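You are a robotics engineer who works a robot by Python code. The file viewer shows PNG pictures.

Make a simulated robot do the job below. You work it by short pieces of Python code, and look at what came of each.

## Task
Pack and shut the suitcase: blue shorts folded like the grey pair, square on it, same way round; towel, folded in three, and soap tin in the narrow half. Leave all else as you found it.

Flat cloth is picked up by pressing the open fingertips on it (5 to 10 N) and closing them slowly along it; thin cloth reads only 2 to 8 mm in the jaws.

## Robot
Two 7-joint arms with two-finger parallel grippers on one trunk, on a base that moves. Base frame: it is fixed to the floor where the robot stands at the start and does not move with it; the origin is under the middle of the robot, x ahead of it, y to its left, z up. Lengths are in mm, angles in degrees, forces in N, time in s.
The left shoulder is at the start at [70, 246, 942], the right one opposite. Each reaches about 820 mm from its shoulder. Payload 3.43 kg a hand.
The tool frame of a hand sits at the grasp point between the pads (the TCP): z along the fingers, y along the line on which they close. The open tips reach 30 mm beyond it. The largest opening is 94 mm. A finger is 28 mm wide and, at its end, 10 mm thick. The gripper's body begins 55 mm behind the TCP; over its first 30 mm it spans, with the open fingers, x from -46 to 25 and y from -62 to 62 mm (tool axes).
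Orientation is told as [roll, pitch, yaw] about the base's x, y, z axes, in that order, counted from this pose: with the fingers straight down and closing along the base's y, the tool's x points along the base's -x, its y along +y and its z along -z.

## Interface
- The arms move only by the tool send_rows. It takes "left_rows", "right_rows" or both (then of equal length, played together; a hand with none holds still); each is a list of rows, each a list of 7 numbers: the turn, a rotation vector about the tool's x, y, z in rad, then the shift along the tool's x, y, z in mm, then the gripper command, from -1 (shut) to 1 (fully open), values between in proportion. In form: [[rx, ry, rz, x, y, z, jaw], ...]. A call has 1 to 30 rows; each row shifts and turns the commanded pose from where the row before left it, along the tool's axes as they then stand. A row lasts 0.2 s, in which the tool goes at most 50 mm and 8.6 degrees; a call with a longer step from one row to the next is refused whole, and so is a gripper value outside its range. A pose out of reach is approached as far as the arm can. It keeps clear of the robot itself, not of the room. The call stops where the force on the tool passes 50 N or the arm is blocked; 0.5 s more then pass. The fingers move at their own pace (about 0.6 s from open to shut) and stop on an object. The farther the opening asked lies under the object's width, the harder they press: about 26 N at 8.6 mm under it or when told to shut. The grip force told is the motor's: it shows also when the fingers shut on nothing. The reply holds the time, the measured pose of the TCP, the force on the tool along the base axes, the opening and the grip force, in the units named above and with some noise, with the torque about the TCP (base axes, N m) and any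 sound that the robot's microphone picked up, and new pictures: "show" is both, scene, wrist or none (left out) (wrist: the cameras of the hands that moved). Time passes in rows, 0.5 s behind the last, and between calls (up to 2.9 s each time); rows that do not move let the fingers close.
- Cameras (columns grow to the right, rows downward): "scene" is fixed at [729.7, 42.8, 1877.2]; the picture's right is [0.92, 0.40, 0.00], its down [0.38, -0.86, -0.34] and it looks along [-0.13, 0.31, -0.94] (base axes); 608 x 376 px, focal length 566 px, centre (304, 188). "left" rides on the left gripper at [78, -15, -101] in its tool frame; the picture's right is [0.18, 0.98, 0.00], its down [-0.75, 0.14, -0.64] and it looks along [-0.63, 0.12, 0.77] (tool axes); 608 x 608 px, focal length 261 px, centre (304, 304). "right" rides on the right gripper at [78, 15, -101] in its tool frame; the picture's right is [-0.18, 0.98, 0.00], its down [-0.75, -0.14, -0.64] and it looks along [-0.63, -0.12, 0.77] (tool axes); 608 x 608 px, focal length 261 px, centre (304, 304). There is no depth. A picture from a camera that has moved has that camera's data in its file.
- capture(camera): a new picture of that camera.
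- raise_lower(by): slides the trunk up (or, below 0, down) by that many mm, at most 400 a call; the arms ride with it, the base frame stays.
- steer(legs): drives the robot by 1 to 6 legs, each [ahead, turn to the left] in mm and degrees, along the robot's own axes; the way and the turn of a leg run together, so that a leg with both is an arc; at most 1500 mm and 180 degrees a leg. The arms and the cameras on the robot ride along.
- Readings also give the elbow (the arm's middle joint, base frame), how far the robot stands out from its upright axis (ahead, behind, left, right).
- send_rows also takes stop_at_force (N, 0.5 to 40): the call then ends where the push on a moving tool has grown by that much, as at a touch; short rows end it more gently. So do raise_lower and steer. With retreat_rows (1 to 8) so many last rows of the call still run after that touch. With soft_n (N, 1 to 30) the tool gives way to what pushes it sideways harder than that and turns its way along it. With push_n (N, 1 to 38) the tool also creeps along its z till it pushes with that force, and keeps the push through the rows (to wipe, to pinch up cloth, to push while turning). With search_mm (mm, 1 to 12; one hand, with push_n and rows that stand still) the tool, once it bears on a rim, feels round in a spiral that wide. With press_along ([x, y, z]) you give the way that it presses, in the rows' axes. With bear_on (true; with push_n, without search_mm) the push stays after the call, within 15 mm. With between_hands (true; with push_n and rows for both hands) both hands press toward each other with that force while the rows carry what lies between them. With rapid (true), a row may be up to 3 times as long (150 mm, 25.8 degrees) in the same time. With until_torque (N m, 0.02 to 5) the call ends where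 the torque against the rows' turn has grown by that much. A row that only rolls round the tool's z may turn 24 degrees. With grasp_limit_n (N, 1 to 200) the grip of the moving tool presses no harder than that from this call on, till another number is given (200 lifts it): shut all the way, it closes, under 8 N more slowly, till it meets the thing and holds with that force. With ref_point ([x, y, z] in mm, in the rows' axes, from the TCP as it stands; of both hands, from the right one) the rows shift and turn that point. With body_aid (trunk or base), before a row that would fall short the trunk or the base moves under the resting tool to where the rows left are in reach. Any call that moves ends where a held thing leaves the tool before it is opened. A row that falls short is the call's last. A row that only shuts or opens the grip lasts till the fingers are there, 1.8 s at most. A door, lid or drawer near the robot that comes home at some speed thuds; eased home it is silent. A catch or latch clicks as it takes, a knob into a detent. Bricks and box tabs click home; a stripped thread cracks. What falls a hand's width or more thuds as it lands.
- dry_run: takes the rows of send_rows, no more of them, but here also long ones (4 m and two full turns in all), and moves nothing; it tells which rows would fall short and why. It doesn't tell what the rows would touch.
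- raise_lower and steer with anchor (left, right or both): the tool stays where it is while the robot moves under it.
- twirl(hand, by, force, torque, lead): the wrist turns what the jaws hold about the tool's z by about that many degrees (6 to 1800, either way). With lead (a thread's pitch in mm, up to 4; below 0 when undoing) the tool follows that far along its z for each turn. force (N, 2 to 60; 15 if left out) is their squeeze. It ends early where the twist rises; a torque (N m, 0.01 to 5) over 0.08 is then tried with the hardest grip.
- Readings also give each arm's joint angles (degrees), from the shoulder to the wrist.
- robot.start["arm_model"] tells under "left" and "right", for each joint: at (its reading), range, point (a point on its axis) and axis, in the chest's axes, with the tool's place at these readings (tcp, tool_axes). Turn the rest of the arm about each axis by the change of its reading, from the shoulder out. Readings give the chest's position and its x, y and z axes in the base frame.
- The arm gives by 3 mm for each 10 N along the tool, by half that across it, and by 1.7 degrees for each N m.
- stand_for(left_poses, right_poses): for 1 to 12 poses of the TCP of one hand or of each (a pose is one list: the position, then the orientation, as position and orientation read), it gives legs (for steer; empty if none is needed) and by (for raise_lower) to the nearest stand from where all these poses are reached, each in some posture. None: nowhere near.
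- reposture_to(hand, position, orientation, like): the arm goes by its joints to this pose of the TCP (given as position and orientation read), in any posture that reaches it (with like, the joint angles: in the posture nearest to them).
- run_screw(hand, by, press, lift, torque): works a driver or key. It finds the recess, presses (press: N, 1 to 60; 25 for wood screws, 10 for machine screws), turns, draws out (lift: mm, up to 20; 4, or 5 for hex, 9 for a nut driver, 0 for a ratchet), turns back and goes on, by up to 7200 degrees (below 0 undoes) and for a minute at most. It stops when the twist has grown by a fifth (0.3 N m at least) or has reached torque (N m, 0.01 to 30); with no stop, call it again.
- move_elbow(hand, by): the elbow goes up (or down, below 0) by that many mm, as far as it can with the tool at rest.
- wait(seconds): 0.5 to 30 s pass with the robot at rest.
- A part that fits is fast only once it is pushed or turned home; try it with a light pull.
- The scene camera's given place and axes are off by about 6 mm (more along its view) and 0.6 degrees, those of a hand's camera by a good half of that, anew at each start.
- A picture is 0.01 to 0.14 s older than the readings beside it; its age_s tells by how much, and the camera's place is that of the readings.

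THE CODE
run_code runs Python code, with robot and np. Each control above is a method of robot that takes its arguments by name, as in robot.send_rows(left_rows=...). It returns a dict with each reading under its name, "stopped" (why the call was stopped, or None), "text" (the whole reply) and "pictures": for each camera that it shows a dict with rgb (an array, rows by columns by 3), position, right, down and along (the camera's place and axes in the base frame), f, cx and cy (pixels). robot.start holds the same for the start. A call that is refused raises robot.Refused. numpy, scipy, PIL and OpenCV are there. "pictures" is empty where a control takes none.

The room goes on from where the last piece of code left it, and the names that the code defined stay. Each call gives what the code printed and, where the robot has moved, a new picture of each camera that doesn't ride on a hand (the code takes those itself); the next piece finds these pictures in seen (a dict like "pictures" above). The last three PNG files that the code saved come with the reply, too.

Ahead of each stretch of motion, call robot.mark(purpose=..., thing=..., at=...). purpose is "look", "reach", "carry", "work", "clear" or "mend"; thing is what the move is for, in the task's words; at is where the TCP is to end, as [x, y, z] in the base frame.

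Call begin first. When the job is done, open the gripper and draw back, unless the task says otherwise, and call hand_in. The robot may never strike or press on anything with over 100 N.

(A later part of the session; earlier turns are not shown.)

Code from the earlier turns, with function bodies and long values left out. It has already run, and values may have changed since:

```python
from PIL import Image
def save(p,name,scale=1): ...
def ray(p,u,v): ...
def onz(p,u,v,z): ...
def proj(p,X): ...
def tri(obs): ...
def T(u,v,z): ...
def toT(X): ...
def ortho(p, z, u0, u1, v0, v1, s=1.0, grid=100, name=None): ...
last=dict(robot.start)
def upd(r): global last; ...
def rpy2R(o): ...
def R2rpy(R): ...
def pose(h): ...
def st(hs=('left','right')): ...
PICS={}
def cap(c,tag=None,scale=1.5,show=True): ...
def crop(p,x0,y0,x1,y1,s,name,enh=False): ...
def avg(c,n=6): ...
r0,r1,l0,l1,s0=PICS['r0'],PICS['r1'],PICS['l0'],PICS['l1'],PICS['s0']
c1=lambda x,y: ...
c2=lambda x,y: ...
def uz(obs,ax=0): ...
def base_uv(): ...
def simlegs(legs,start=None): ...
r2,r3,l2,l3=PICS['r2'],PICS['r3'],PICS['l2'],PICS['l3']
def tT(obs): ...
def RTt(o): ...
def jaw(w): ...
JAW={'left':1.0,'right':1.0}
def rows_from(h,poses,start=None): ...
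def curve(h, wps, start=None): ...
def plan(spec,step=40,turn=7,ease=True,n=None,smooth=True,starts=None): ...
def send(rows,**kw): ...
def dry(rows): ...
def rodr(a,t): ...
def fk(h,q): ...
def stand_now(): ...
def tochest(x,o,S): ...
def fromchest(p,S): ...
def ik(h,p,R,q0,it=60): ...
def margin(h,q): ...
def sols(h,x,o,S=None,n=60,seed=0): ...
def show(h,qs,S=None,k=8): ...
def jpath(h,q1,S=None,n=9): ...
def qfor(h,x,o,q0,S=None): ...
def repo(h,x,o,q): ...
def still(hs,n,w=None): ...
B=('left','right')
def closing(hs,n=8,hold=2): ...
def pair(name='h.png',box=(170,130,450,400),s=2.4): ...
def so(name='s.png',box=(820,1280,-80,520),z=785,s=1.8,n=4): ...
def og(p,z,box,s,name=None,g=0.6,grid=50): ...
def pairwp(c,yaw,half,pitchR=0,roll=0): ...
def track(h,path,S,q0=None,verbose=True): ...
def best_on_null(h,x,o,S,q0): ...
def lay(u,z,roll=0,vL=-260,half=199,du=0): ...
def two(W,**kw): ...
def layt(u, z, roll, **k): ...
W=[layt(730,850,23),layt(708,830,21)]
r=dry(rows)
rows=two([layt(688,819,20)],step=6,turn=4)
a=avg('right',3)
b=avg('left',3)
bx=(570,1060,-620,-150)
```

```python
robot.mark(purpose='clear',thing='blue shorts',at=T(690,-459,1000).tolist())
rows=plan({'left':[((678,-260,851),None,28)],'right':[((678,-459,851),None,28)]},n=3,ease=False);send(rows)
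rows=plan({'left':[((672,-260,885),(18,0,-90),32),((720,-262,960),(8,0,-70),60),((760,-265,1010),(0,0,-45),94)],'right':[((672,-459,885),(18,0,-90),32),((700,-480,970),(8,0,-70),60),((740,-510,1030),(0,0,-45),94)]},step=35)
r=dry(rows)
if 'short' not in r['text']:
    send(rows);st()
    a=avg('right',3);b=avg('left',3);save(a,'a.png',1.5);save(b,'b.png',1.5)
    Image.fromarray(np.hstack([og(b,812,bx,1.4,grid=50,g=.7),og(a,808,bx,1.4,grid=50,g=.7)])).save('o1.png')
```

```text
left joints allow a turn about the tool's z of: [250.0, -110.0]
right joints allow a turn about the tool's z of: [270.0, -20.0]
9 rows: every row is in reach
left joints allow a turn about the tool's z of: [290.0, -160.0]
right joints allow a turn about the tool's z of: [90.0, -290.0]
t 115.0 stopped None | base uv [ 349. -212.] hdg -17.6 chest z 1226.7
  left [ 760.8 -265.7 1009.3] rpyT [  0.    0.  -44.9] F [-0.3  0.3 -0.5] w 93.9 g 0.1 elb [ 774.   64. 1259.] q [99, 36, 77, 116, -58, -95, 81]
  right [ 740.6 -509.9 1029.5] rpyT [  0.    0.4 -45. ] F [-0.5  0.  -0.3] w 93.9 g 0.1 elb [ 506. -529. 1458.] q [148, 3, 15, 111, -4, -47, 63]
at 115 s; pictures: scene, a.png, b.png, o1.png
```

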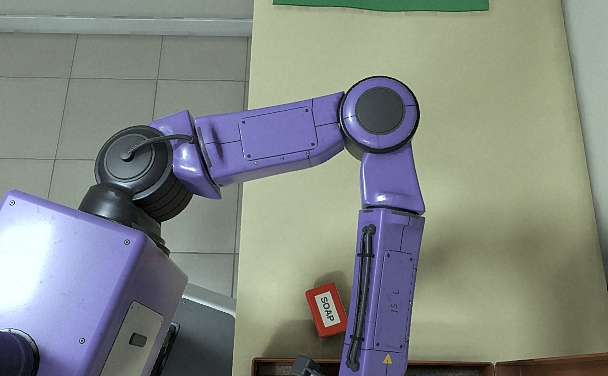

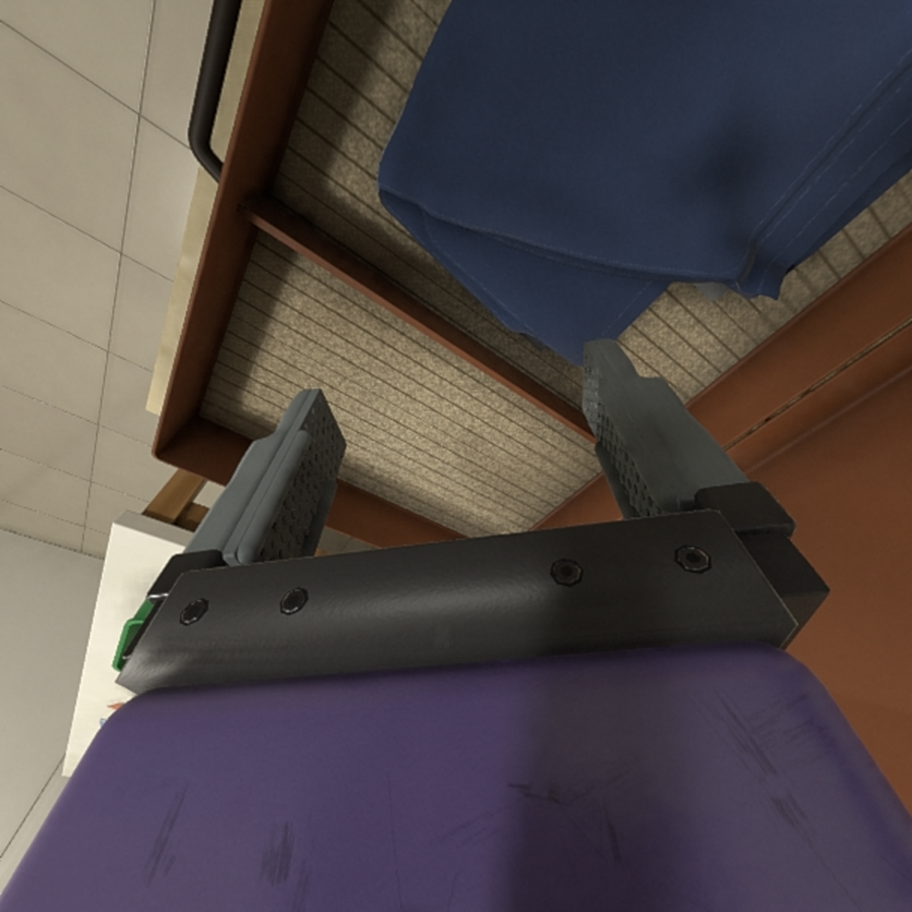

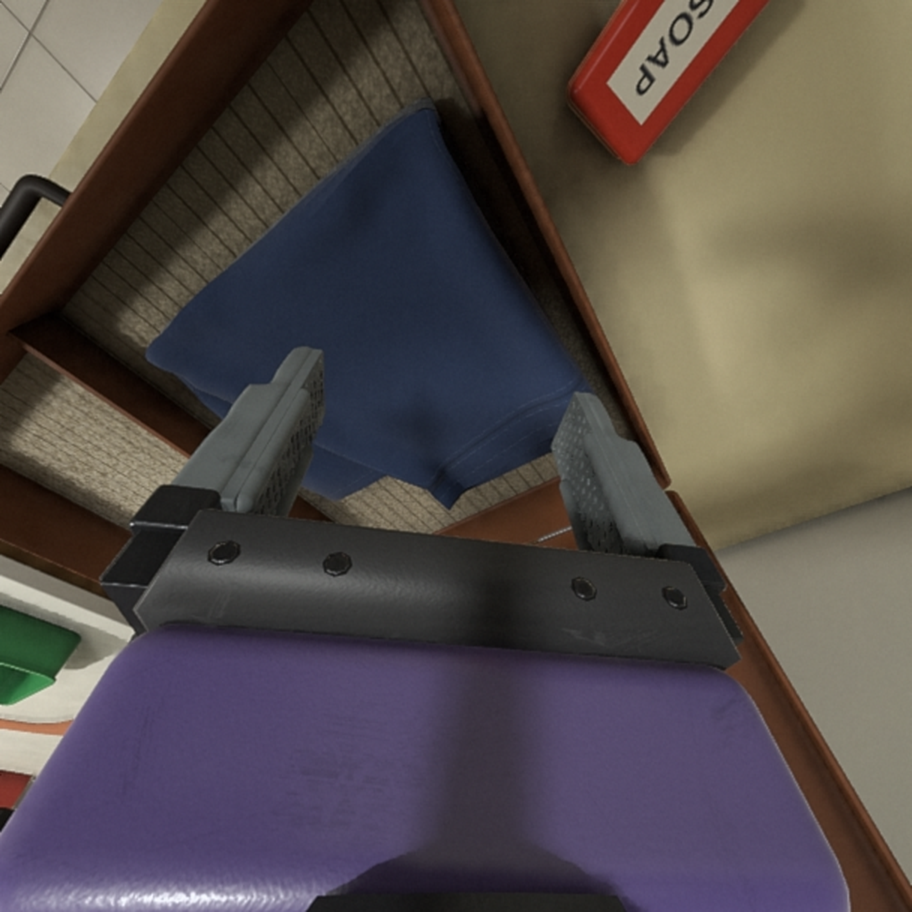

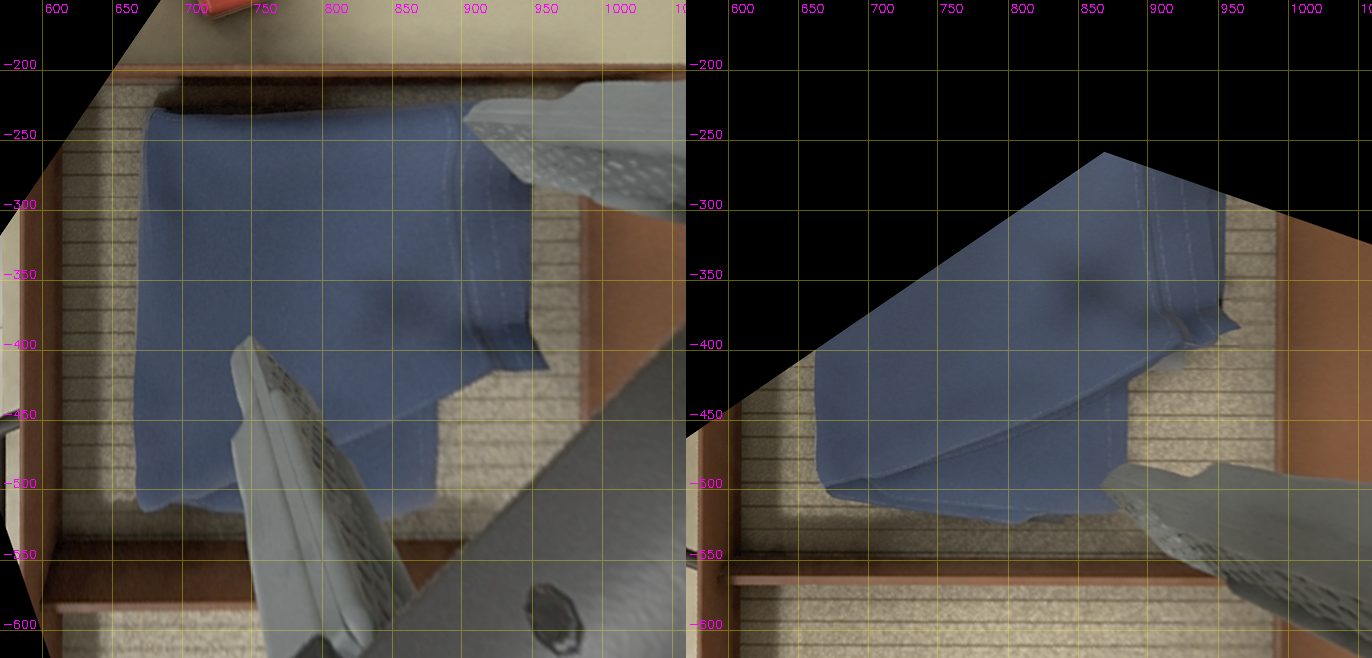

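```python
a=avg('right',8);b=avg('left',8);PICS['r6']=a;PICS['l6']=b
def cropg(p,x0,y0,x1,y1,s,name,g=0.6):
    im=p['rgb'][y0:y1,x0:x1].astype(float);im=255*np.clip(im/np.percentile(im,99),0,1)**g
    Image.fromarray(im.astype(np.uint8)).resize((int((x1-x0)*s),int((y1-y0)*s)),Image.BICUBIC).save(name)
cropg(a,240,80,560,260,4.2,'c1.png',.8);cropg(b,80,50,420,350,3.4,'c2.png',.8)
print('waist corner',tT([(a,779,298,1.5),(b,452,508,1.5)]))
print('fold corner',tT([(a,380,193,1.5),(b,147,355,1.5)]))
print('hem/side cross',tT([(a,675,281,1.5),(b,386,475,1.5)]))
```

```text
waist corner ([934.1, -389.2, 844.2], [np.float64(0.8), np.float64(0.6)])
fold corner ([671.8, -496.5, 826.7], [np.float64(0.2), np.float64(0.2)])
hem/side cross ([870.5, -422.9, 832.3], [np.float64(0.9), np.float64(0.7)])
at 115 s; pictures: c1.png, c2.png
```

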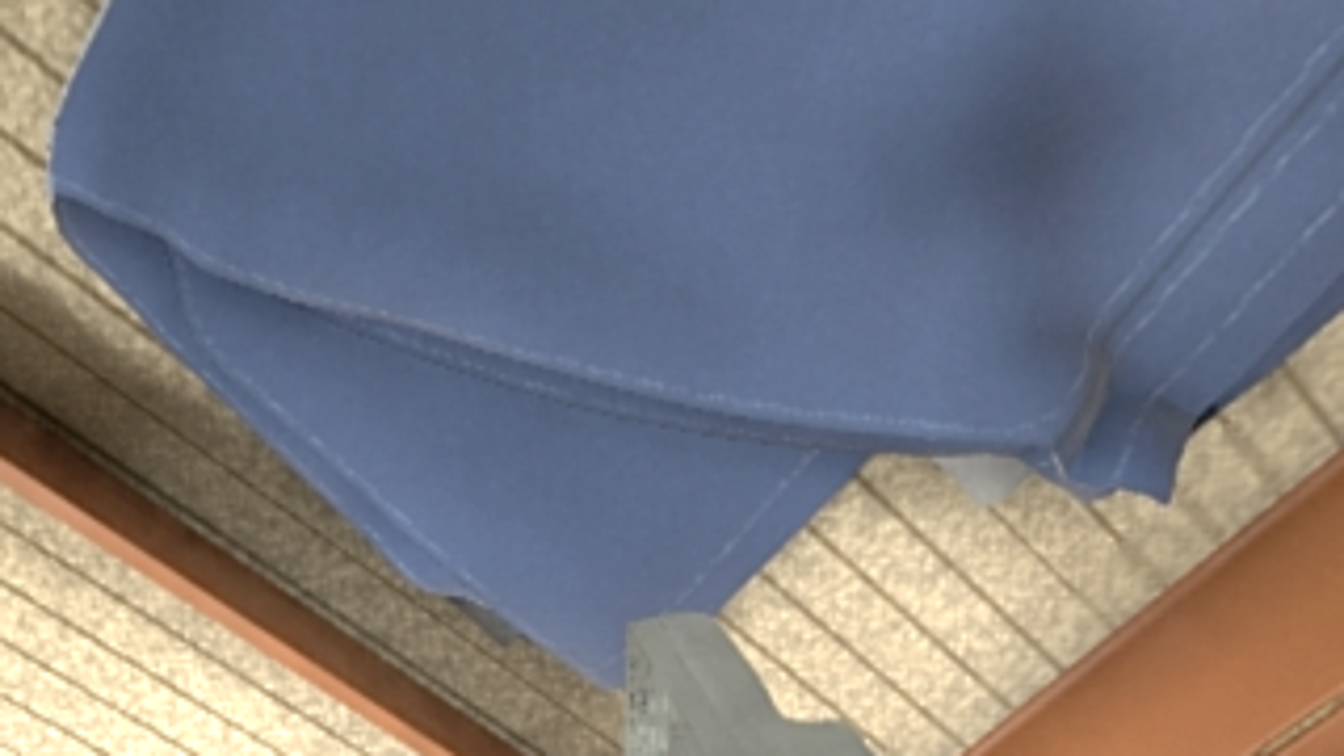

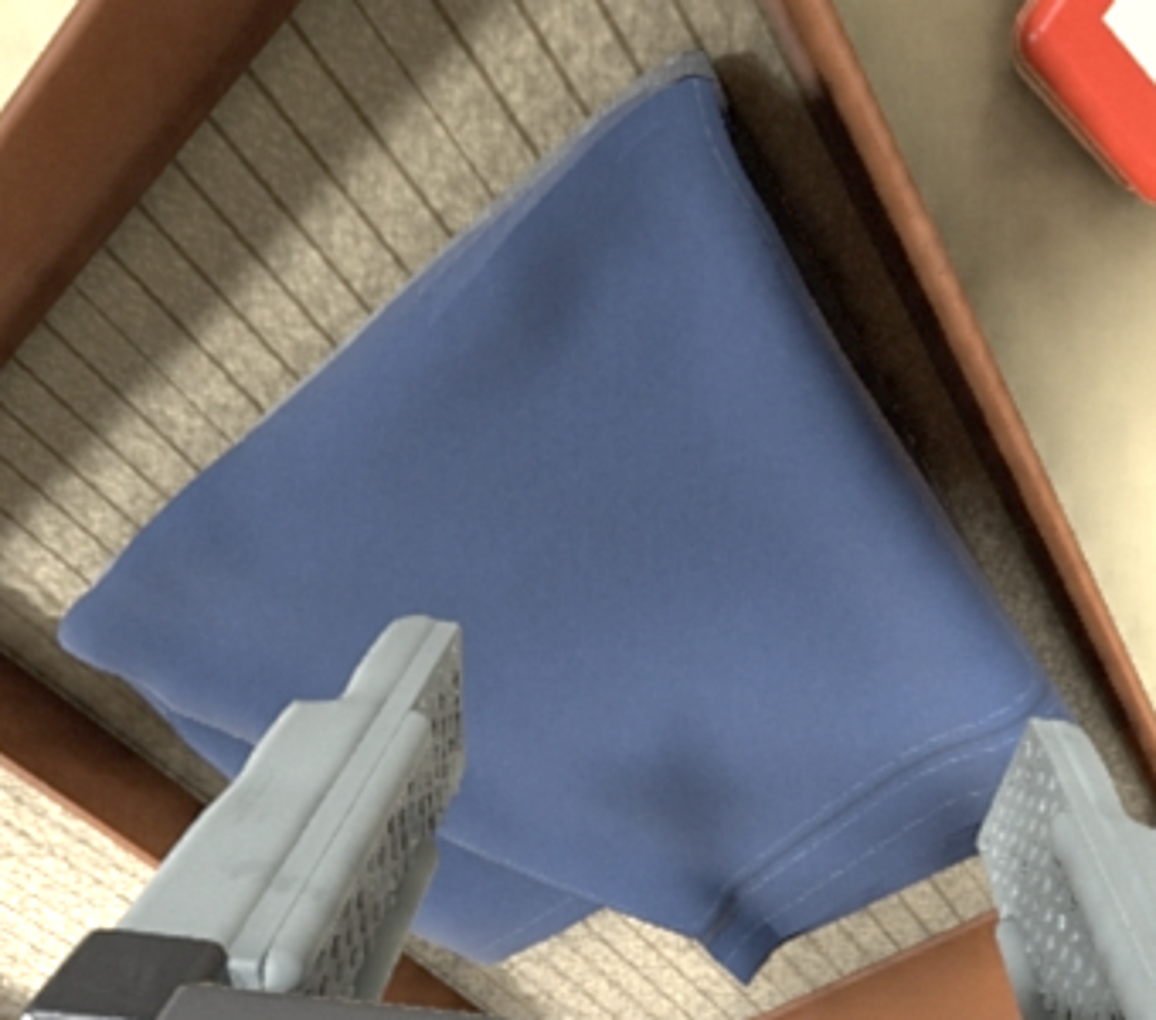

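```python
print('side wall foot',[toT(onz(l3,x/1.5,y/1.5,0)).round().tolist() for x,y in [(632,10),(578,195)]],toT(onz(s0,150,35,0)).round())
def mintrack(h,path,S,q0,pr=True,n=6):
    q=np.array(q0,float);prev=None;worst=99;ev=-1e9
    for x,o in path:
        seq=[(x,o)] if prev is None else [(np.array(prev[0])+(np.array(x)-prev[0])*t,np.array(prev[1])+(np.array(o)-np.array(prev[1]))*t) for t in np.linspace(0,1,n+1)[1:]]
        for xx,oo in seq:
            q,ok=ik(h,*tochest(xx,oo,S),q);e=fromchest(fk(h,q)[2][3],S);ev=max(ev,e[1])
        prev=(np.array(x,float),o)
        if pr: print('  ',h,np.round(x).tolist(),o,ok,q.round().astype(int).tolist(),'m',margin(h,q).min().round(),'elb',e.round())
    return q
S1=(350,520,10,1130);S2=(350+150*np.cos(np.radians(10)),520+150*np.sin(np.radians(10)),10,1130)
for h,v,q0 in (('left',857,[135,15,18,125,-30,-40,50]),('right',627,[100,20,75,115,-60,-85,110])):
    q=mintrack(h,[((612,v,900),(0,0,0)),((612,v,812),(0,0,0)),((755,v,955),(0,8,0)),((880,v,830),(0,20,0))],S1,q0)
    q=mintrack(h,[((1030,v,930),(0,0,0)),((1097,v,812),(0,0,0)),((950,v,955),(0,-20,0)),((815,v,825),(0,-40,0)),((855,v,820),(0,0,0))],S2,q)
```

```text
side wall foot [[253.0, 1041.0, 0.0], [589.0, 1050.0, 0.0]] [  67. 1050.    0.]
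   left [612, 857, 900] (0, 0, 0) False [165, 29, -5, 142, -47, -38, 39] m 2.0 elb [ 444.  933. 1365.]
   left [612, 857, 812] (0, 0, 0) True [142, 14, -5, 138, -73, -9, 54] m 6.0 elb [ 556.  883. 1332.]
   left [755, 857, 955] (0, 8, 0) True [147, 30, 18, 109, -22, -71, 38] m 23.0 elb [ 514.  936. 1330.]
   left [880, 857, 830] (0, 20, 0) True [103, 12, 27, 52, -5, -93, 32] m 35.0 elb [ 649.  869. 1167.]
   left [1030, 857, 930] (0, 0, 0) True [128, 18, 25, 82, -19, -67, 34] m 41.0 elb [ 742.  919. 1282.]
   left [1097, 857, 812] (0, 0, 0) True [101, 9, 29, 50, -18, -68, 27] m 32.0 elb [ 802.  883. 1160.]
   left [950, 857, 955] (0, -20, 0) True [155, 20, 11, 120, -43, -28, 39] m 15.0 elb [ 650.  918. 1365.]
   left [815, 857, 825] (0, -40, 0) False [125, -21, -11, 142, -38, 70, 5] m 2.0 elb [ 777.  745. 1263.]
   left [855, 857, 820] (0, 0, 0) True [136, 20, 9, 122, -49, -29, 44] m 22.0 elb [ 715.  931. 1306.]
   right [612, 627, 900] (0, 0, 0) True [107, 6, 73, 119, -58, -82, 142] m 25.0 elb [ 738.  338. 1206.]
   right [612, 627, 812] (0, 0, 0) True [97, 2, 64, 114, -73, -75, 143] m 25.0 elb [ 744.  357. 1152.]
   right [755, 627, 955] (0, 8, 0) True [105, 14, 76, 95, -39, -95, 116] m 37.0 elb [ 744.  298. 1200.]
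   right [880, 627, 830] (0, 20, 0) True [83, -2, 75, 44, -34, -106, 86] m 21.0 elb [ 736.  376. 1090.]
   right [1030, 627, 930] (0, 0, 0) True [101, 14, 73, 78, -48, -94, 99] m 37.0 elb [ 896.  324. 1178.]
   right [1097, 627, 812] (0, 0, 0) True [85, 3, 72, 49, -56, -87, 81] m 26.0 elb [ 891.  378. 1096.]
   right [950, 627, 955] (0, -20, 0) True [115, 16, 68, 108, -67, -86, 126] m 36.0 elb [ 878.  309. 1241.]
   right [815, 627, 825] (0, -40, 0) False [124, -21, 52, 119, -85, -74, 170] m 2.0 elb [ 810.  478. 1263.]
   right [855, 627, 820] (0, 0, 0) True [112, 4, 51, 109, -61, -58, 117] m 27.0 elb [ 880.  368. 1222.]
at 115 s; pictures: none, as the robot has not moved
```

```python
c8,s8=np.cos(np.radians(8)),np.sin(np.radians(8))
S2=(500,540,8,1110);S1=(500-150*c8,540-150*s8,8,1110)
for h,v,q0 in (('left',857,[120,10,18,70,-10,-55,30]),('right',627,[100,14,70,70,-50,-90,95])):
    q=mintrack(h,[((1080,v,930),(0,0,0)),((1097,v,812),(0,0,0)),((1045,v+10,925),(0,0,0))],S2,q0)
    q=mintrack(h,[((897,v-10,925),(0,0,0)),((815,v,825),(0,-40,0)),((700,v,890),(0,0,0)),((614,v,812),(0,0,0)),((755,v,955),(0,5,0)),((875,v,830),(0,15,0)),((855,v,820),(0,0,0))],S1,q)
Sn=stand_now()
def rel(x,y,z,S=None):
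    S=S or stand_now();p=fromchest([x,y,0],S);return (p[0],p[1],z)
xl=rel(390,205,1040);xr=rel(440,-90,1050);hd=Sn[2]
qL=qfor('left',xl,(0,0,hd-8),[140,10,15,115,-20,-40,40]);jpath('left',qL,n=5)
print(np.round(xl),np.round(xr))
mintrack('right',[(toT(pose('right')[0]),(0,0,-45)),(xr,(0,0,hd-8))],Sn,last['right_joint angles'])
legs=[[-60,100],[708,0],[100,-74.4],[40,0]];print(simlegs(legs))
```

```text
left [1080, 857, 930] (0, 0, 0) True [126, 13, 20, 69, -6, -73, 27] m 36.0 elb [ 773.  881. 1253.]
   left [1097, 857, 812] (0, 0, 0) True [108, 10, 20, 58, -9, -64, 23] m 33.0 elb [ 808.  871. 1173.]
   left [1045, 867, 925] (0, 0, 0) True [132, 16, 17, 81, -10, -67, 26] m 38.0 elb [ 752.  895. 1276.]
   left [897, 847, 925] (0, 0, 0) True [132, 16, 17, 80, -10, -67, 26] m 38.0 elb [ 603.  874. 1275.]
   left [815, 857, 825] (0, -40, 0) True [133, -7, -10, 124, -39, 40, 15] m 16.0 elb [ 618.  773. 1287.]
   left [700, 857, 890] (0, 0, 0) True [157, 27, 1, 129, -35, -42, 33] m 13.0 elb [ 494.  918. 1338.]
   left [614, 857, 812] (0, 0, 0) True [148, 14, -9, 141, -57, -10, 38] m 3.0 elb [ 548.  873. 1331.]
   left [755, 857, 955] (0, 5, 0) True [155, 28, 11, 113, -19, -66, 34] m 15.0 elb [ 501.  920. 1334.]
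   left [875, 857, 830] (0, 15, 0) True [113, 16, 21, 67, -8, -80, 29] m 39.0 elb [ 643.  878. 1197.]
   left [855, 857, 820] (0, 0, 0) True [124, 20, 16, 89, -25, -50, 27] m 43.0 elb [ 614.  899. 1240.]
   right [1080, 627, 930] (0, 0, 0) True [101, 4, 73, 58, -42, -99, 90] m 27.0 elb [ 887.  354. 1155.]
   right [1097, 627, 812] (0, 0, 0) True [87, -2, 70, 46, -52, -88, 80] m 21.0 elb [ 883.  382. 1087.]
   right [1045, 637, 925] (0, 0, 0) True [102, 6, 73, 68, -43, -96, 96] m 29.0 elb [ 887.  345. 1163.]
   right [897, 617, 925] (0, 0, 0) True [102, 6, 73, 67, -43, -96, 96] m 29.0 elb [ 738.  325. 1163.]
   right [815, 627, 825] (0, -40, 0) True [109, -5, 52, 102, -96, -79, 149] m 18.0 elb [ 723.  370. 1185.]
   right [700, 627, 890] (0, 0, 0) True [110, 7, 70, 107, -52, -81, 124] m 30.0 elb [ 731.  314. 1198.]
   right [614, 627, 812] (0, 0, 0) True [105, -2, 63, 114, -67, -70, 139] m 21.0 elb [ 730.  360. 1170.]
   right [755, 627, 955] (0, 5, 0) True [112, 10, 74, 95, -37, -92, 114] m 33.0 elb [ 728.  300. 1210.]
   right [875, 627, 830] (0, 15, 0) True [89, -2, 71, 51, -35, -99, 88] m 21.0 elb [ 735.  362. 1096.]
   right [855, 627, 820] (0, 0, 0) True [95, 4, 66, 74, -54, -82, 98] m 27.0 elb [ 742.  332. 1124.]
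left True [159.  16.  13. 129. -21. -44.  38.] m 11.0
  tcp [ 761. -265. 1010.] tip [ 761. -265.  980.] cam [ 705. -210. 1111.] elb [ 773.   66. 1259.]
  tcp [ 725. -248. 1002.] tip [ 722. -246.  972.] cam [ 685. -196. 1111.] elb [ 762.   48. 1320.]
  tcp [ 719. -215. 1000.] tip [ 714. -211.  970.] cam [ 682. -170. 1113.] elb [ 735.   37. 1381.]
  tcp [ 740. -176. 1010.] tip [ 736. -173.  981.] cam [ 693. -137. 1122.] elb [ 691.   32. 1436.]
  tcp [ 783. -133. 1040.] tip [ 783. -133. 1010.] cam [ 713. -100. 1141.] elb [ 632.   33. 1479.]
[ 783. -134. 1040.] [ 742. -430. 1050.]
   right [741.0, -510.0, 1030.0] (0, 0, -45) True [149, 3, 15, 112, -4, -46, 63] m 21.0 elb [ 506. -528. 1459.]
   right [742.0, -430.0, 1050.0] (0, 0, np.float64(-25.617867842330945)) True [150, 0, 26, 112, -6, -50, 59] m 20.0 elb [ 504. -505. 1465.]
(array([503., 533.]), np.float64(8.0))
at 115 s; pictures: none, as the robot has not moved
```

```python
robot.mark(purpose='reach',thing='towel, far corners',at=T(1097,857,814).tolist())
repo('left',xl,(0,0,hd-8),qL);st(['left'])
PICS['l7']=avg('left',4)
legs=[[-60,100],[712,0],[100,-74.4],[36,0]];print(simlegs(legs))
r=upd(robot.steer(legs=legs));st()
a=avg('right',3);b=avg('left',3);PICS['r8']=a;PICS['l8']=b
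save(PICS['l7'],'a.png',1.4);save(b,'b.png',1.3)
bx=(560,1200,520,960)
Image.fromarray(np.vstack([og(b,784,bx,1.5,grid=50,g=.8),og(a,784,bx,1.5,grid=50,g=.8)])).save('o1.png')
```

```text
t 117.5 stopped None | base uv [ 349. -212.] hdg -17.6 chest z 1225.9
  left [ 783.4 -133.7 1040.1] rpyT [ -0.3  -0.1 -25.5] F [-0.6  0.1 -0.2] w 93.9 g 0.1 elb [ 628.   27. 1481.] q [160, 14, 12, 130, -19, -43, 35]
(array([500., 537.]), np.float64(8.0))
t 130.2 stopped None | base uv [495. 539.] hdg 8.2 chest z 1225.9
  left [ 853.3  797.1 1039.9] rpyT [-0.2 -0.1  0.2] F [-0.5  0.4 -0.6] w 93.9 g 0.1 elb [ 644.  874. 1481.] q [160, 14, 12, 130, -19, -43, 35]
  right [ 979.5  439.3 1029.9] rpyT [ -0.    0.4 -19.3] F [-0.2  0.1 -1. ] w 93.9 g 0.0 elb [ 776.  320. 1458.] q [148, 3, 15, 111, -4, -47, 63]
at 130 s; pictures: scene, a.png, b.png, o1.png
```

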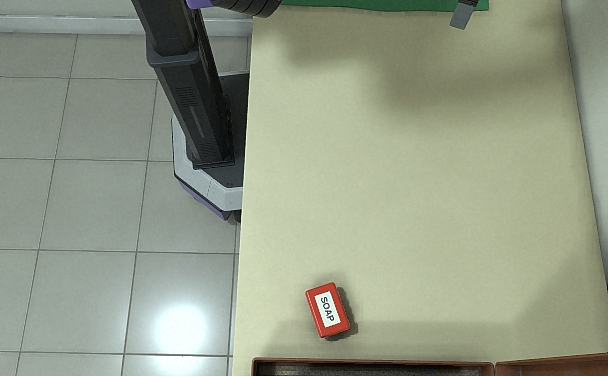

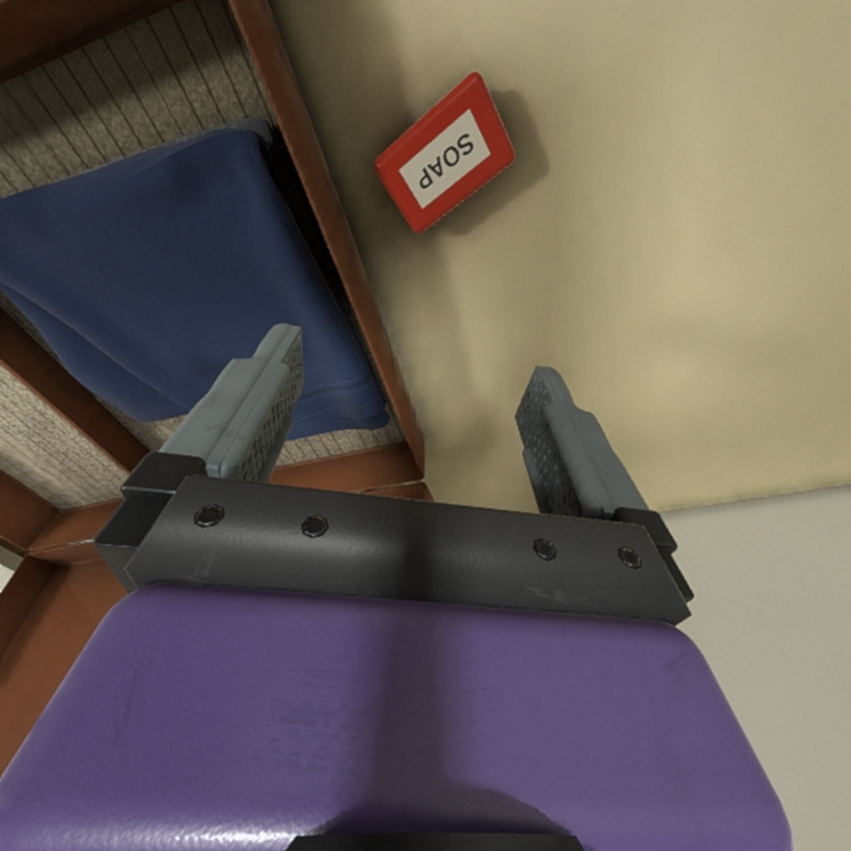

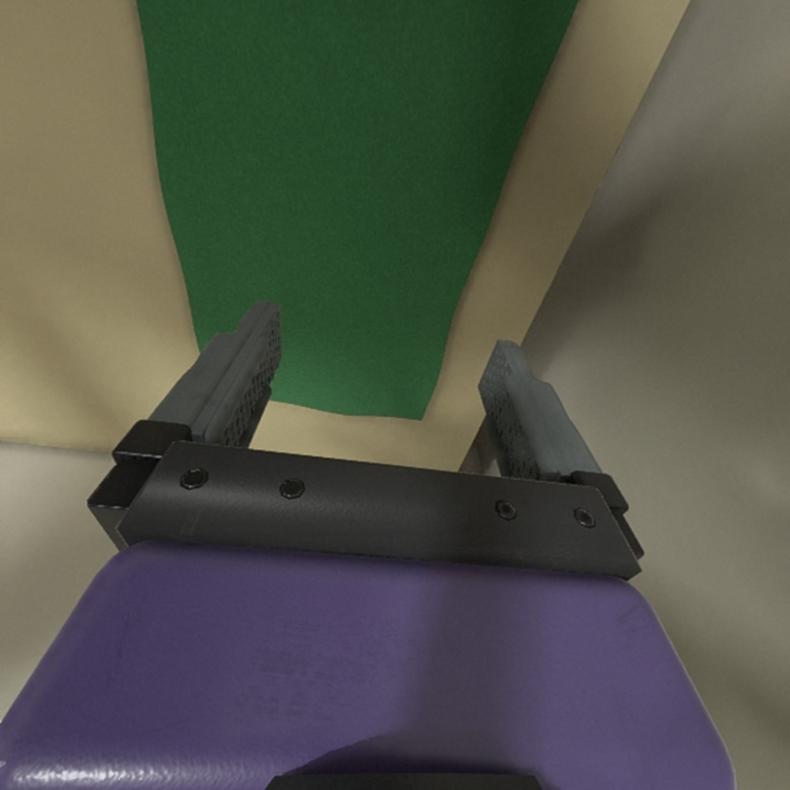

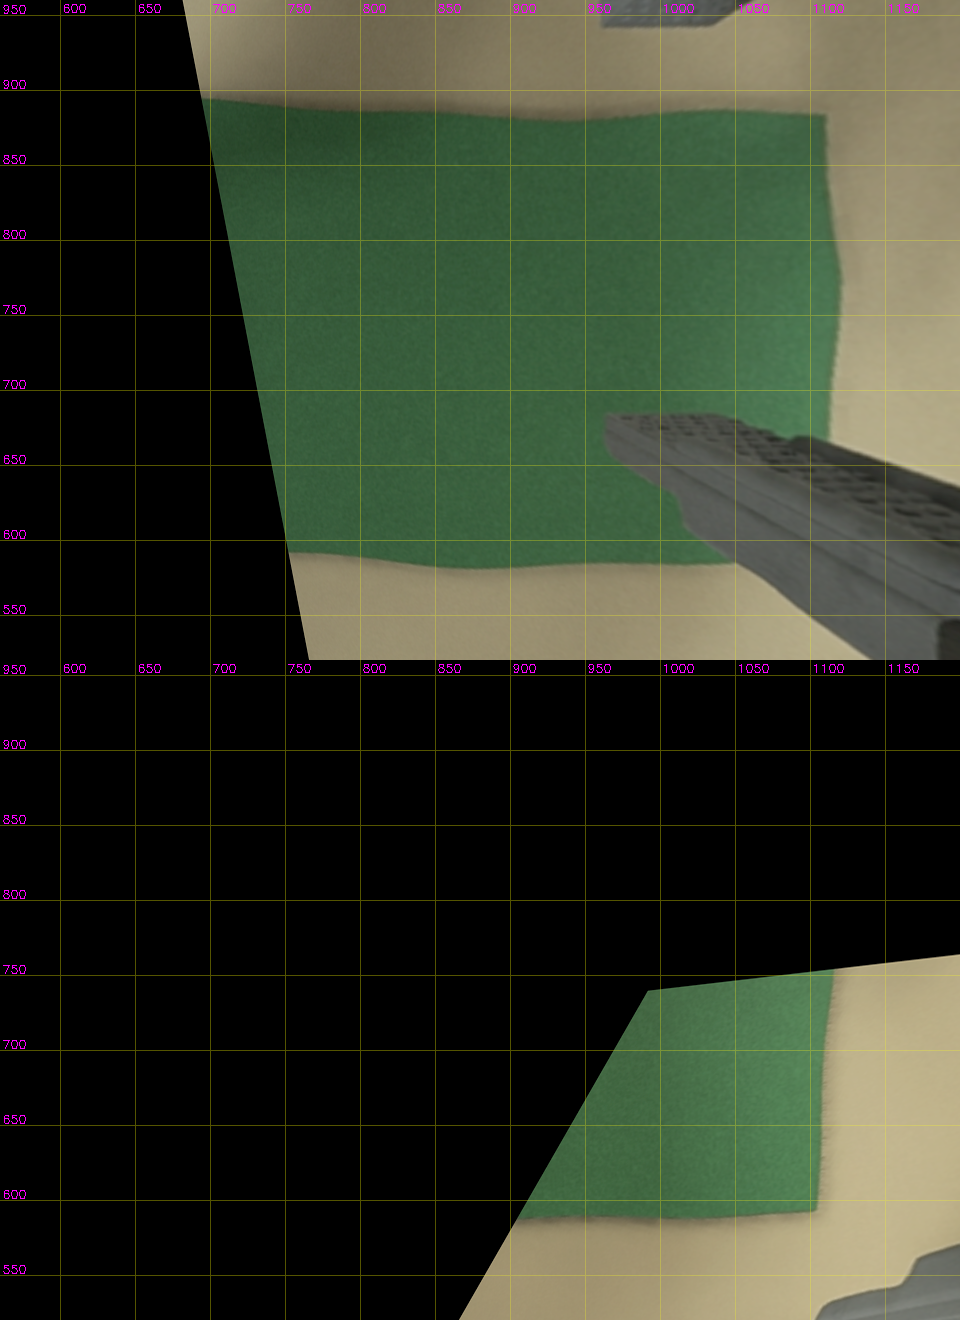

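```python
upd(robot.raise_lower(by=-116))
rows=plan({'right':[((1080,605,895),(0,-2,-3),56),((1102,630,850),(0,-3,0),48),((1103,630,823),(0,-3,0),48)],'left':[((1065,843,900),(0,0,0),56),((1101,851,850),(0,0,0),48),((1102,851,823),(0,0,0),48)]},step=40)
r=dry(rows)
if 'short' not in r['text']:
    send(rows);st();pair(box=(130,110,490,380),s=2)
```

```text
9 rows: every row is in reach
left joints allow a turn about the tool's z of: [220.0, -170.0]
right joints allow a turn about the tool's z of: [80.0, -250.0]
t 134.6 stopped None | base uv [495. 539.] hdg 8.2 chest z 1111.0
  left [1102.2  851.3  821.1] rpyT [0.1 0.1 0.2] F [-0.4 -0.1 -0.2] w 48.0 g 0.0 elb [ 806.  865. 1170.] q [107, 9, 20, 54, -8, -67, 24]
  right [1103.   630.8  822.7] rpyT [-0.2 -2.8 -0.2] F [-0.  -0.5 -0.5] w 48.0 g 0.0 elb [ 857.  437. 1149.] q [104, -17, 25, 45, -6, -70, 62]
at 135 s; pictures: scene, h.png
```

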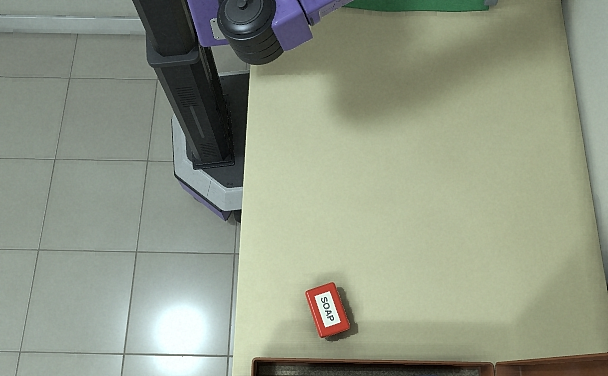

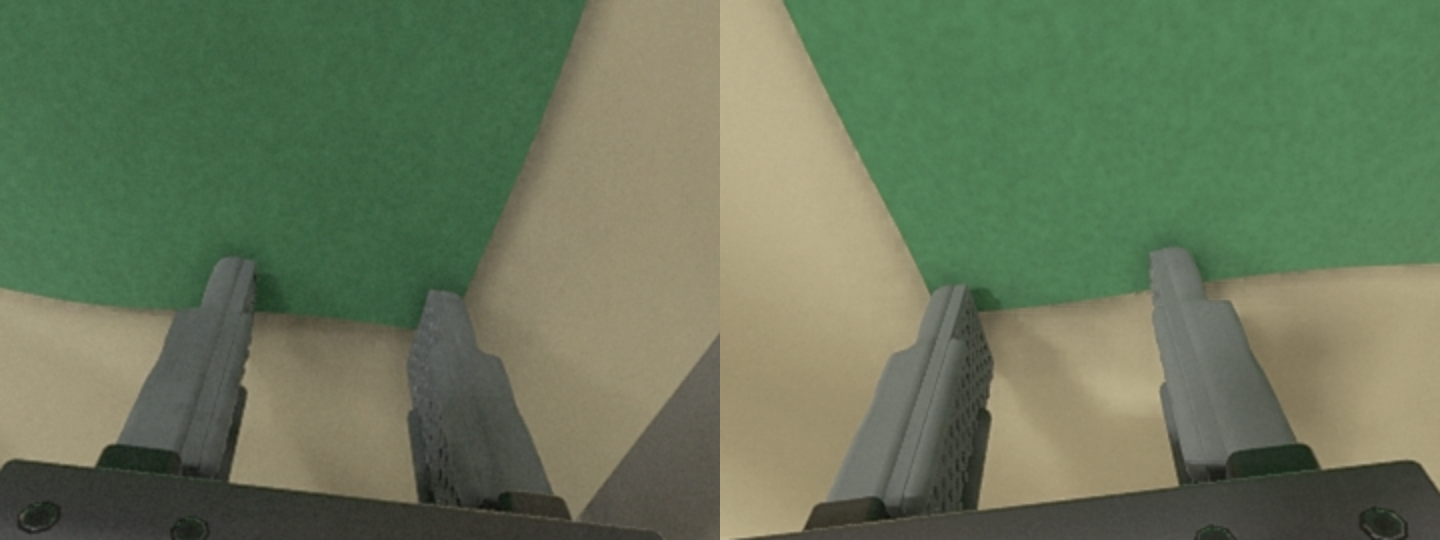

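```python
robot.mark(purpose='work',thing='towel, fold the far third in',at=T(818,630,828).tolist())
send(still(B,5),push_n=7);st()
send(closing(B,7,1),push_n=7);st();pair(box=(130,110,490,380),s=2);
```

```text
left joints allow a turn about the tool's z of: [210.0, -170.0]
right joints allow a turn about the tool's z of: [90.0, -250.0]
t 136.4 stopped None | base uv [495. 539.] hdg 8.2 chest z 1111.0
  left [1101.9  851.   812.8] rpyT [ 0.1 -0.2  0.2] F [0.  1.4 8. ] w 47.7 g 0.0 elb [ 808.  864. 1164.] q [106, 8, 20, 53, -8, -66, 23]
  right [1103.3  630.   814. ] rpyT [ 0.1 -3.2 -0. ] F [ 0.8 -0.2  5.9] w 48.0 g 0.1 elb [ 857.  437. 1143.] q [102, -17, 24, 44, -7, -69, 62]
left joints allow a turn about the tool's z of: [210.0, -170.0]
right joints allow a turn about the tool's z of: [90.0, -250.0]
t 138.6 stopped None | base uv [495. 539.] hdg 8.2 chest z 1111.0
  left [1101.4  841.5  813. ] rpyT [-1.5  0.   0.1] F [  0.6 -18.7   6.8] w 6.5 g 16.4 elb [ 809.  863. 1163.] q [106, 8, 21, 54, -8, -67, 23]
  right [1101.8  637.3  814.2] rpyT [ 1.6 -3.  -0.3] F [ 0.2 18.8  7.3] w 6.2 g 18.8 elb [ 858.  438. 1142.] q [102, -17, 25, 44, -6, -68, 61]
at 139 s; pictures: scene, h.png
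```

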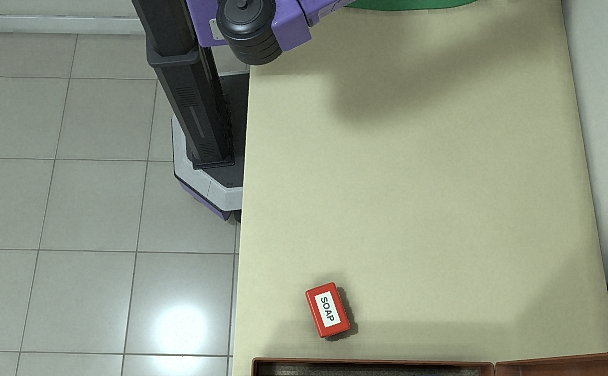

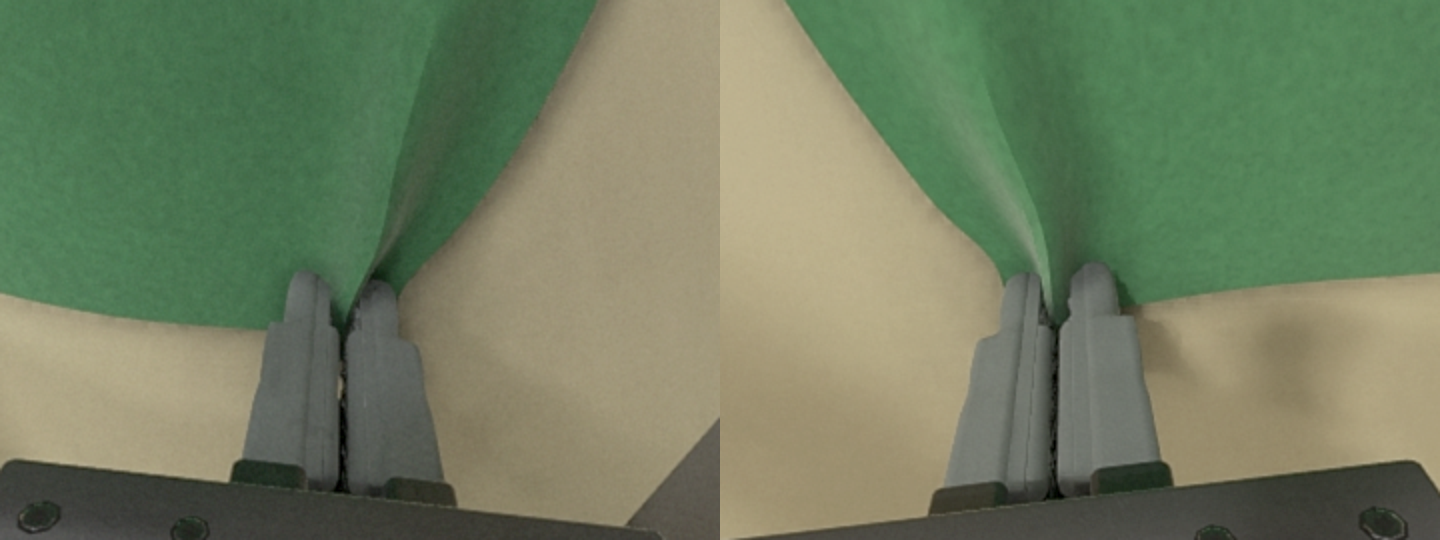

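```python
def relrows(h,d,n,j=None):
    R=pose(h)[1];s=R.T@T(*d)/n
    return [[0,0,0,*map(float,s),JAW[h] if j is None else j] for i in range(n)]
send({'left_rows':relrows('left',(0,-14,4),2)+relrows('left',(-3,-2,18),2),'right_rows':relrows('right',(0,14,4),2)+relrows('right',(-3,2,18),2)});st()
pair(box=(60,40,560,380),s=1.4);
```

```text
left joints allow a turn about the tool's z of: [220.0, -170.0]
right joints allow a turn about the tool's z of: [90.0, -250.0]
t 140.2 stopped None | base uv [495. 539.] hdg 8.2 chest z 1109.7
  left [1098.9  834.4  831.4] rpyT [0.1 0.2 0.1] F [-0.1 -0.5 -0.4] w 4.7 g 26.4 elb [ 806.  858. 1182.] q [110, 7, 20, 57, -8, -67, 26]
  right [1100.5  646.8  830.9] rpyT [ 0.  -2.9 -0.1] F [ 0.2  0.3 -0.5] w 4.0 g 25.9 elb [ 855.  440. 1143.] q [102, -17, 29, 42, -10, -73, 65]
at 140 s; pictures: scene, h.png
```

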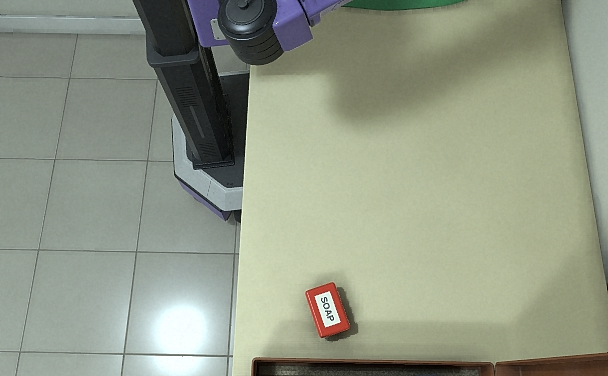

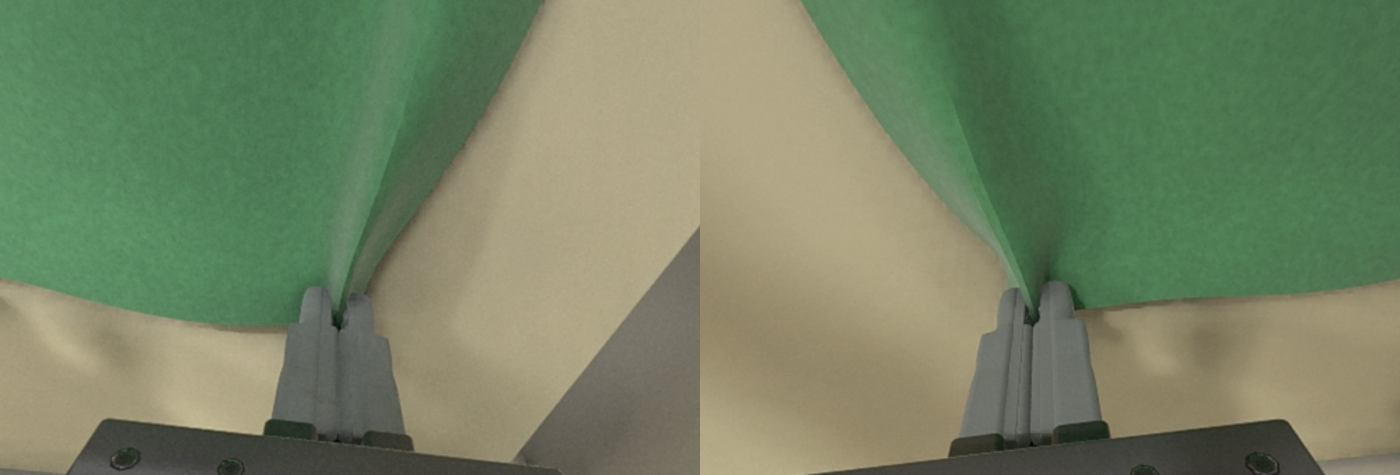

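```python
def tipwp(u,v,h,pitch,z0=782,w=0):
    a=np.radians(pitch);return ((u+30*np.sin(a),v,z0+h+30*np.cos(a)),(0,pitch,0),w)
vR,vL=647,834
for pe in (-20,-30,-40):
    path=[(1072,65,0),(1015,118,-2),(958,136,-8),(905,92,pe*0.6),(858,42,pe*0.9),(836,20,pe)]
    rows=plan({'right':[tipwp(u,vR,h,p) for u,h,p in path],'left':[tipwp(u,vL,h,p) for u,h,p in path]},step=20,turn=5);print(pe);dry(rows)
for h,v in (('left',vL),('right',vR)):
    mintrack(h,[tipwp(u,v,hh,p)[:2] for u,hh,p in [(1100,20,0),(958,136,-8),(905,92,-18),(836,20,-30)]],stand_now(),last[h+'_joint angles'])
```

```text
-20
20 rows: every row is in reach
-30
20 rows: left hand would fall short: row 18, 19, 20 (row 18: joint 4 at its end (1 is at the shoulder); short by 11.0 mm and 1.0 degrees; the last pose is in reach with the trunk moved by 50.0 mm; with body_aid the robot looks for a place from which the rows are in reach)
-40
20 rows: left hand would fall short: row 17, 18, 19, 20 (row 17: joint 4 at its end (1 is at the shoulder); short by 20.0 mm and 3.0 degrees; the last pose is in reach with the trunk moved by 50.0 mm; with body_aid the robot looks for a place from which the rows are in reach)
   left [1100.0, 834.0, 832.0] (0, 0, 0) True [110, 7, 21, 57, -8, -67, 26] m 30.0 elb [ 805.  858. 1181.]
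   left [954.0, 834.0, 948.0] (0, -8, 0) True [153, 16, 12, 112, -19, -45, 29] m 17.0 elb [ 671.  888. 1346.]
   left [896.0, 834.0, 903.0] (0, -18, 0) True [158, 9, 3, 132, -34, -13, 29] m 12.0 elb [ 656.  856. 1365.]
   left [821.0, 834.0, 828.0] (0, -30, 0) False [140, -9, -5, 142, -34, 38, 11] m 2.0 elb [ 741.  778. 1311.]
   right [1100.0, 647.0, 832.0] (0, 0, 0) True [100, -17, 30, 37, -7, -79, 65] m 6.0 elb [ 857.  442. 1130.]
   right [954.0, 647.0, 948.0] (0, -8, 0) True [144, -14, 39, 93, -10, -56, 78] m 9.0 elb [ 769.  416. 1320.]
   right [896.0, 647.0, 903.0] (0, -18, 0) True [151, -21, 43, 108, -30, -38, 97] m 2.0 elb [ 727.  447. 1330.]
   right [821.0, 647.0, 828.0] (0, -30, 0) True [130, -21, 54, 116, -79, -63, 159] m 2.0 elb [ 793.  460. 1263.]
at 140 s; pictures: scene
```

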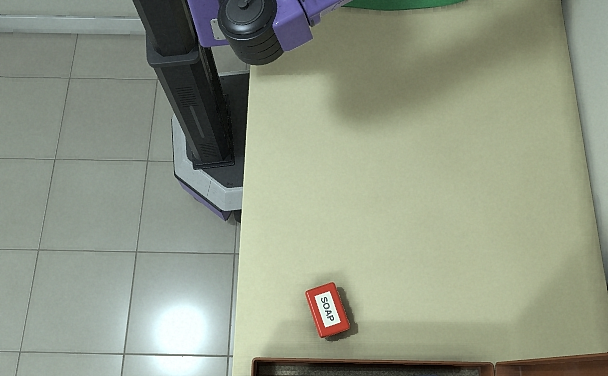

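```python
path=[(1074,65,0),(1018,116,-2),(960,134,-8)]
rows=plan({'right':[tipwp(u,vR,h,p) for u,h,p in path],'left':[tipwp(u,vL,h,p) for u,h,p in path]},step=20,turn=5)
send(rows);st()
r=upd(robot.steer(legs=[[-165,0]],anchor='both'));st()
cap('right','a',1.2);cap('left','b',1.2);
```

```text
left joints allow a turn about the tool's z of: [240.0, -170.0]
right joints allow a turn about the tool's z of: [0.0, -300.0]
t 143.2 stopped None | base uv [495. 539.] hdg 8.2 chest z 1109.7
  left [955.7 834.1 944.4] rpyT [-0.  -8.1 -0. ] F [-0.1 -0.7 -0.3] w 4.7 g 25.6 elb [ 673.  891. 1344.] q [152, 17, 12, 112, -20, -45, 30]
  right [955.6 646.7 945. ] rpyT [ 0.1 -8.1  0.1] F [ 0.7 -0.4 -0.4] w 4.0 g 26.3 elb [ 767.  418. 1320.] q [144, -14, 38, 93, -10, -55, 77]
t 147.2 stopped None | base uv [336. 515.] hdg 8.0 chest z 1110.1
  left [956.  833.4 944. ] rpyT [-0.  -8.1 -0.1] F [-0.5 -0.5  0.2] w 4.7 g 26.3 elb [ 613.  850. 1245.] q [124, 11, 20, 62, -7, -68, 24]
  right [955.9 645.3 944.4] rpyT [ 0.1 -8.1 -0.1] F [ 0.8 -0.1 -0.2] w 4.0 g 25.8 elb [ 676.  428. 1183.] q [111, -20, 30, 36, -3, -84, 68]
at 148 s; pictures: scene, a.png, b.png
```

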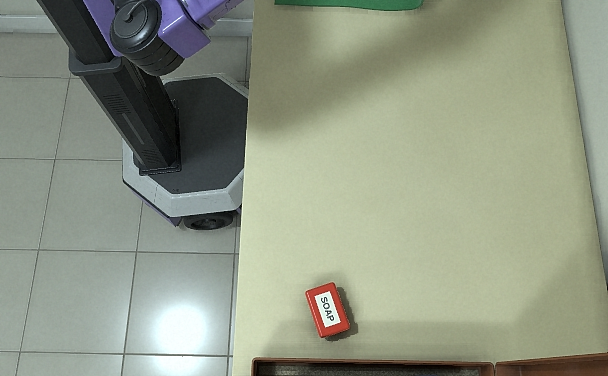

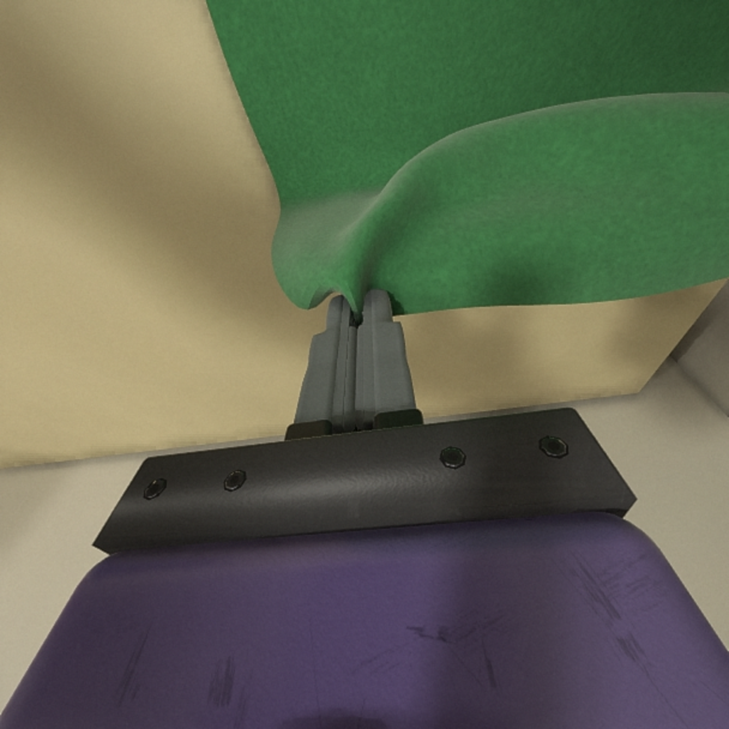

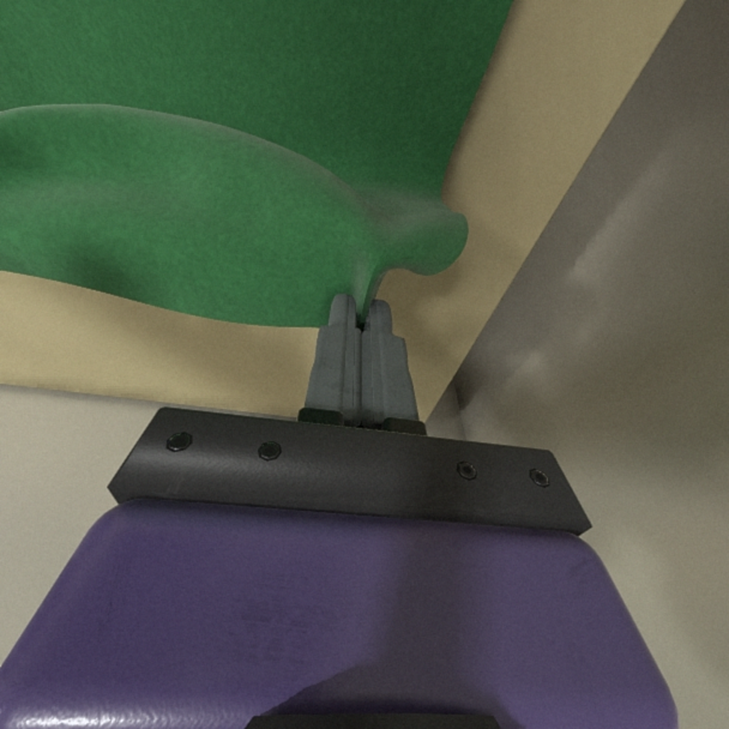

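```python
vR,vL=645,835
path=[(928,104,-22),(892,66,-38),(862,38,-48)]
rows=plan({'right':[tipwp(u,vR,h,p) for u,h,p in path],'left':[tipwp(u,vL,h,p) for u,h,p in path]},step=18,turn=5)
r=dry(rows)
if 'short' not in r['text']:
    send(rows);st();cap('right','a',1.2);cap('left','b',1.2);so(box=(560,1150,540,640),s=2.2)
```

```text
10 rows: every row is in reach
left joints allow a turn about the tool's z of: [20.0, -290.0]
right joints allow a turn about the tool's z of: [70.0, -320.0]
t 151.3 stopped None | base uv [336. 515.] hdg 8.1 chest z 1109.0
  left [839.3 835.1 840.3] rpyT [ -0.2 -47.9   0.3] F [-0.7 -2.   0.8] w 4.7 g 26.1 elb [ 602.  766. 1282.] q [133, -8, -7, 120, -31, 44, 8]
  right [839.3 645.2 840.7] rpyT [  0.5 -48.   -0.4] F [4.3 1.1 0.8] w 4.0 g 26.3 elb [ 713.  362. 1150.] q [101, -3, 57, 94, -104, -88, 147]
at 151 s; pictures: scene, a.png, b.png, s.png
```

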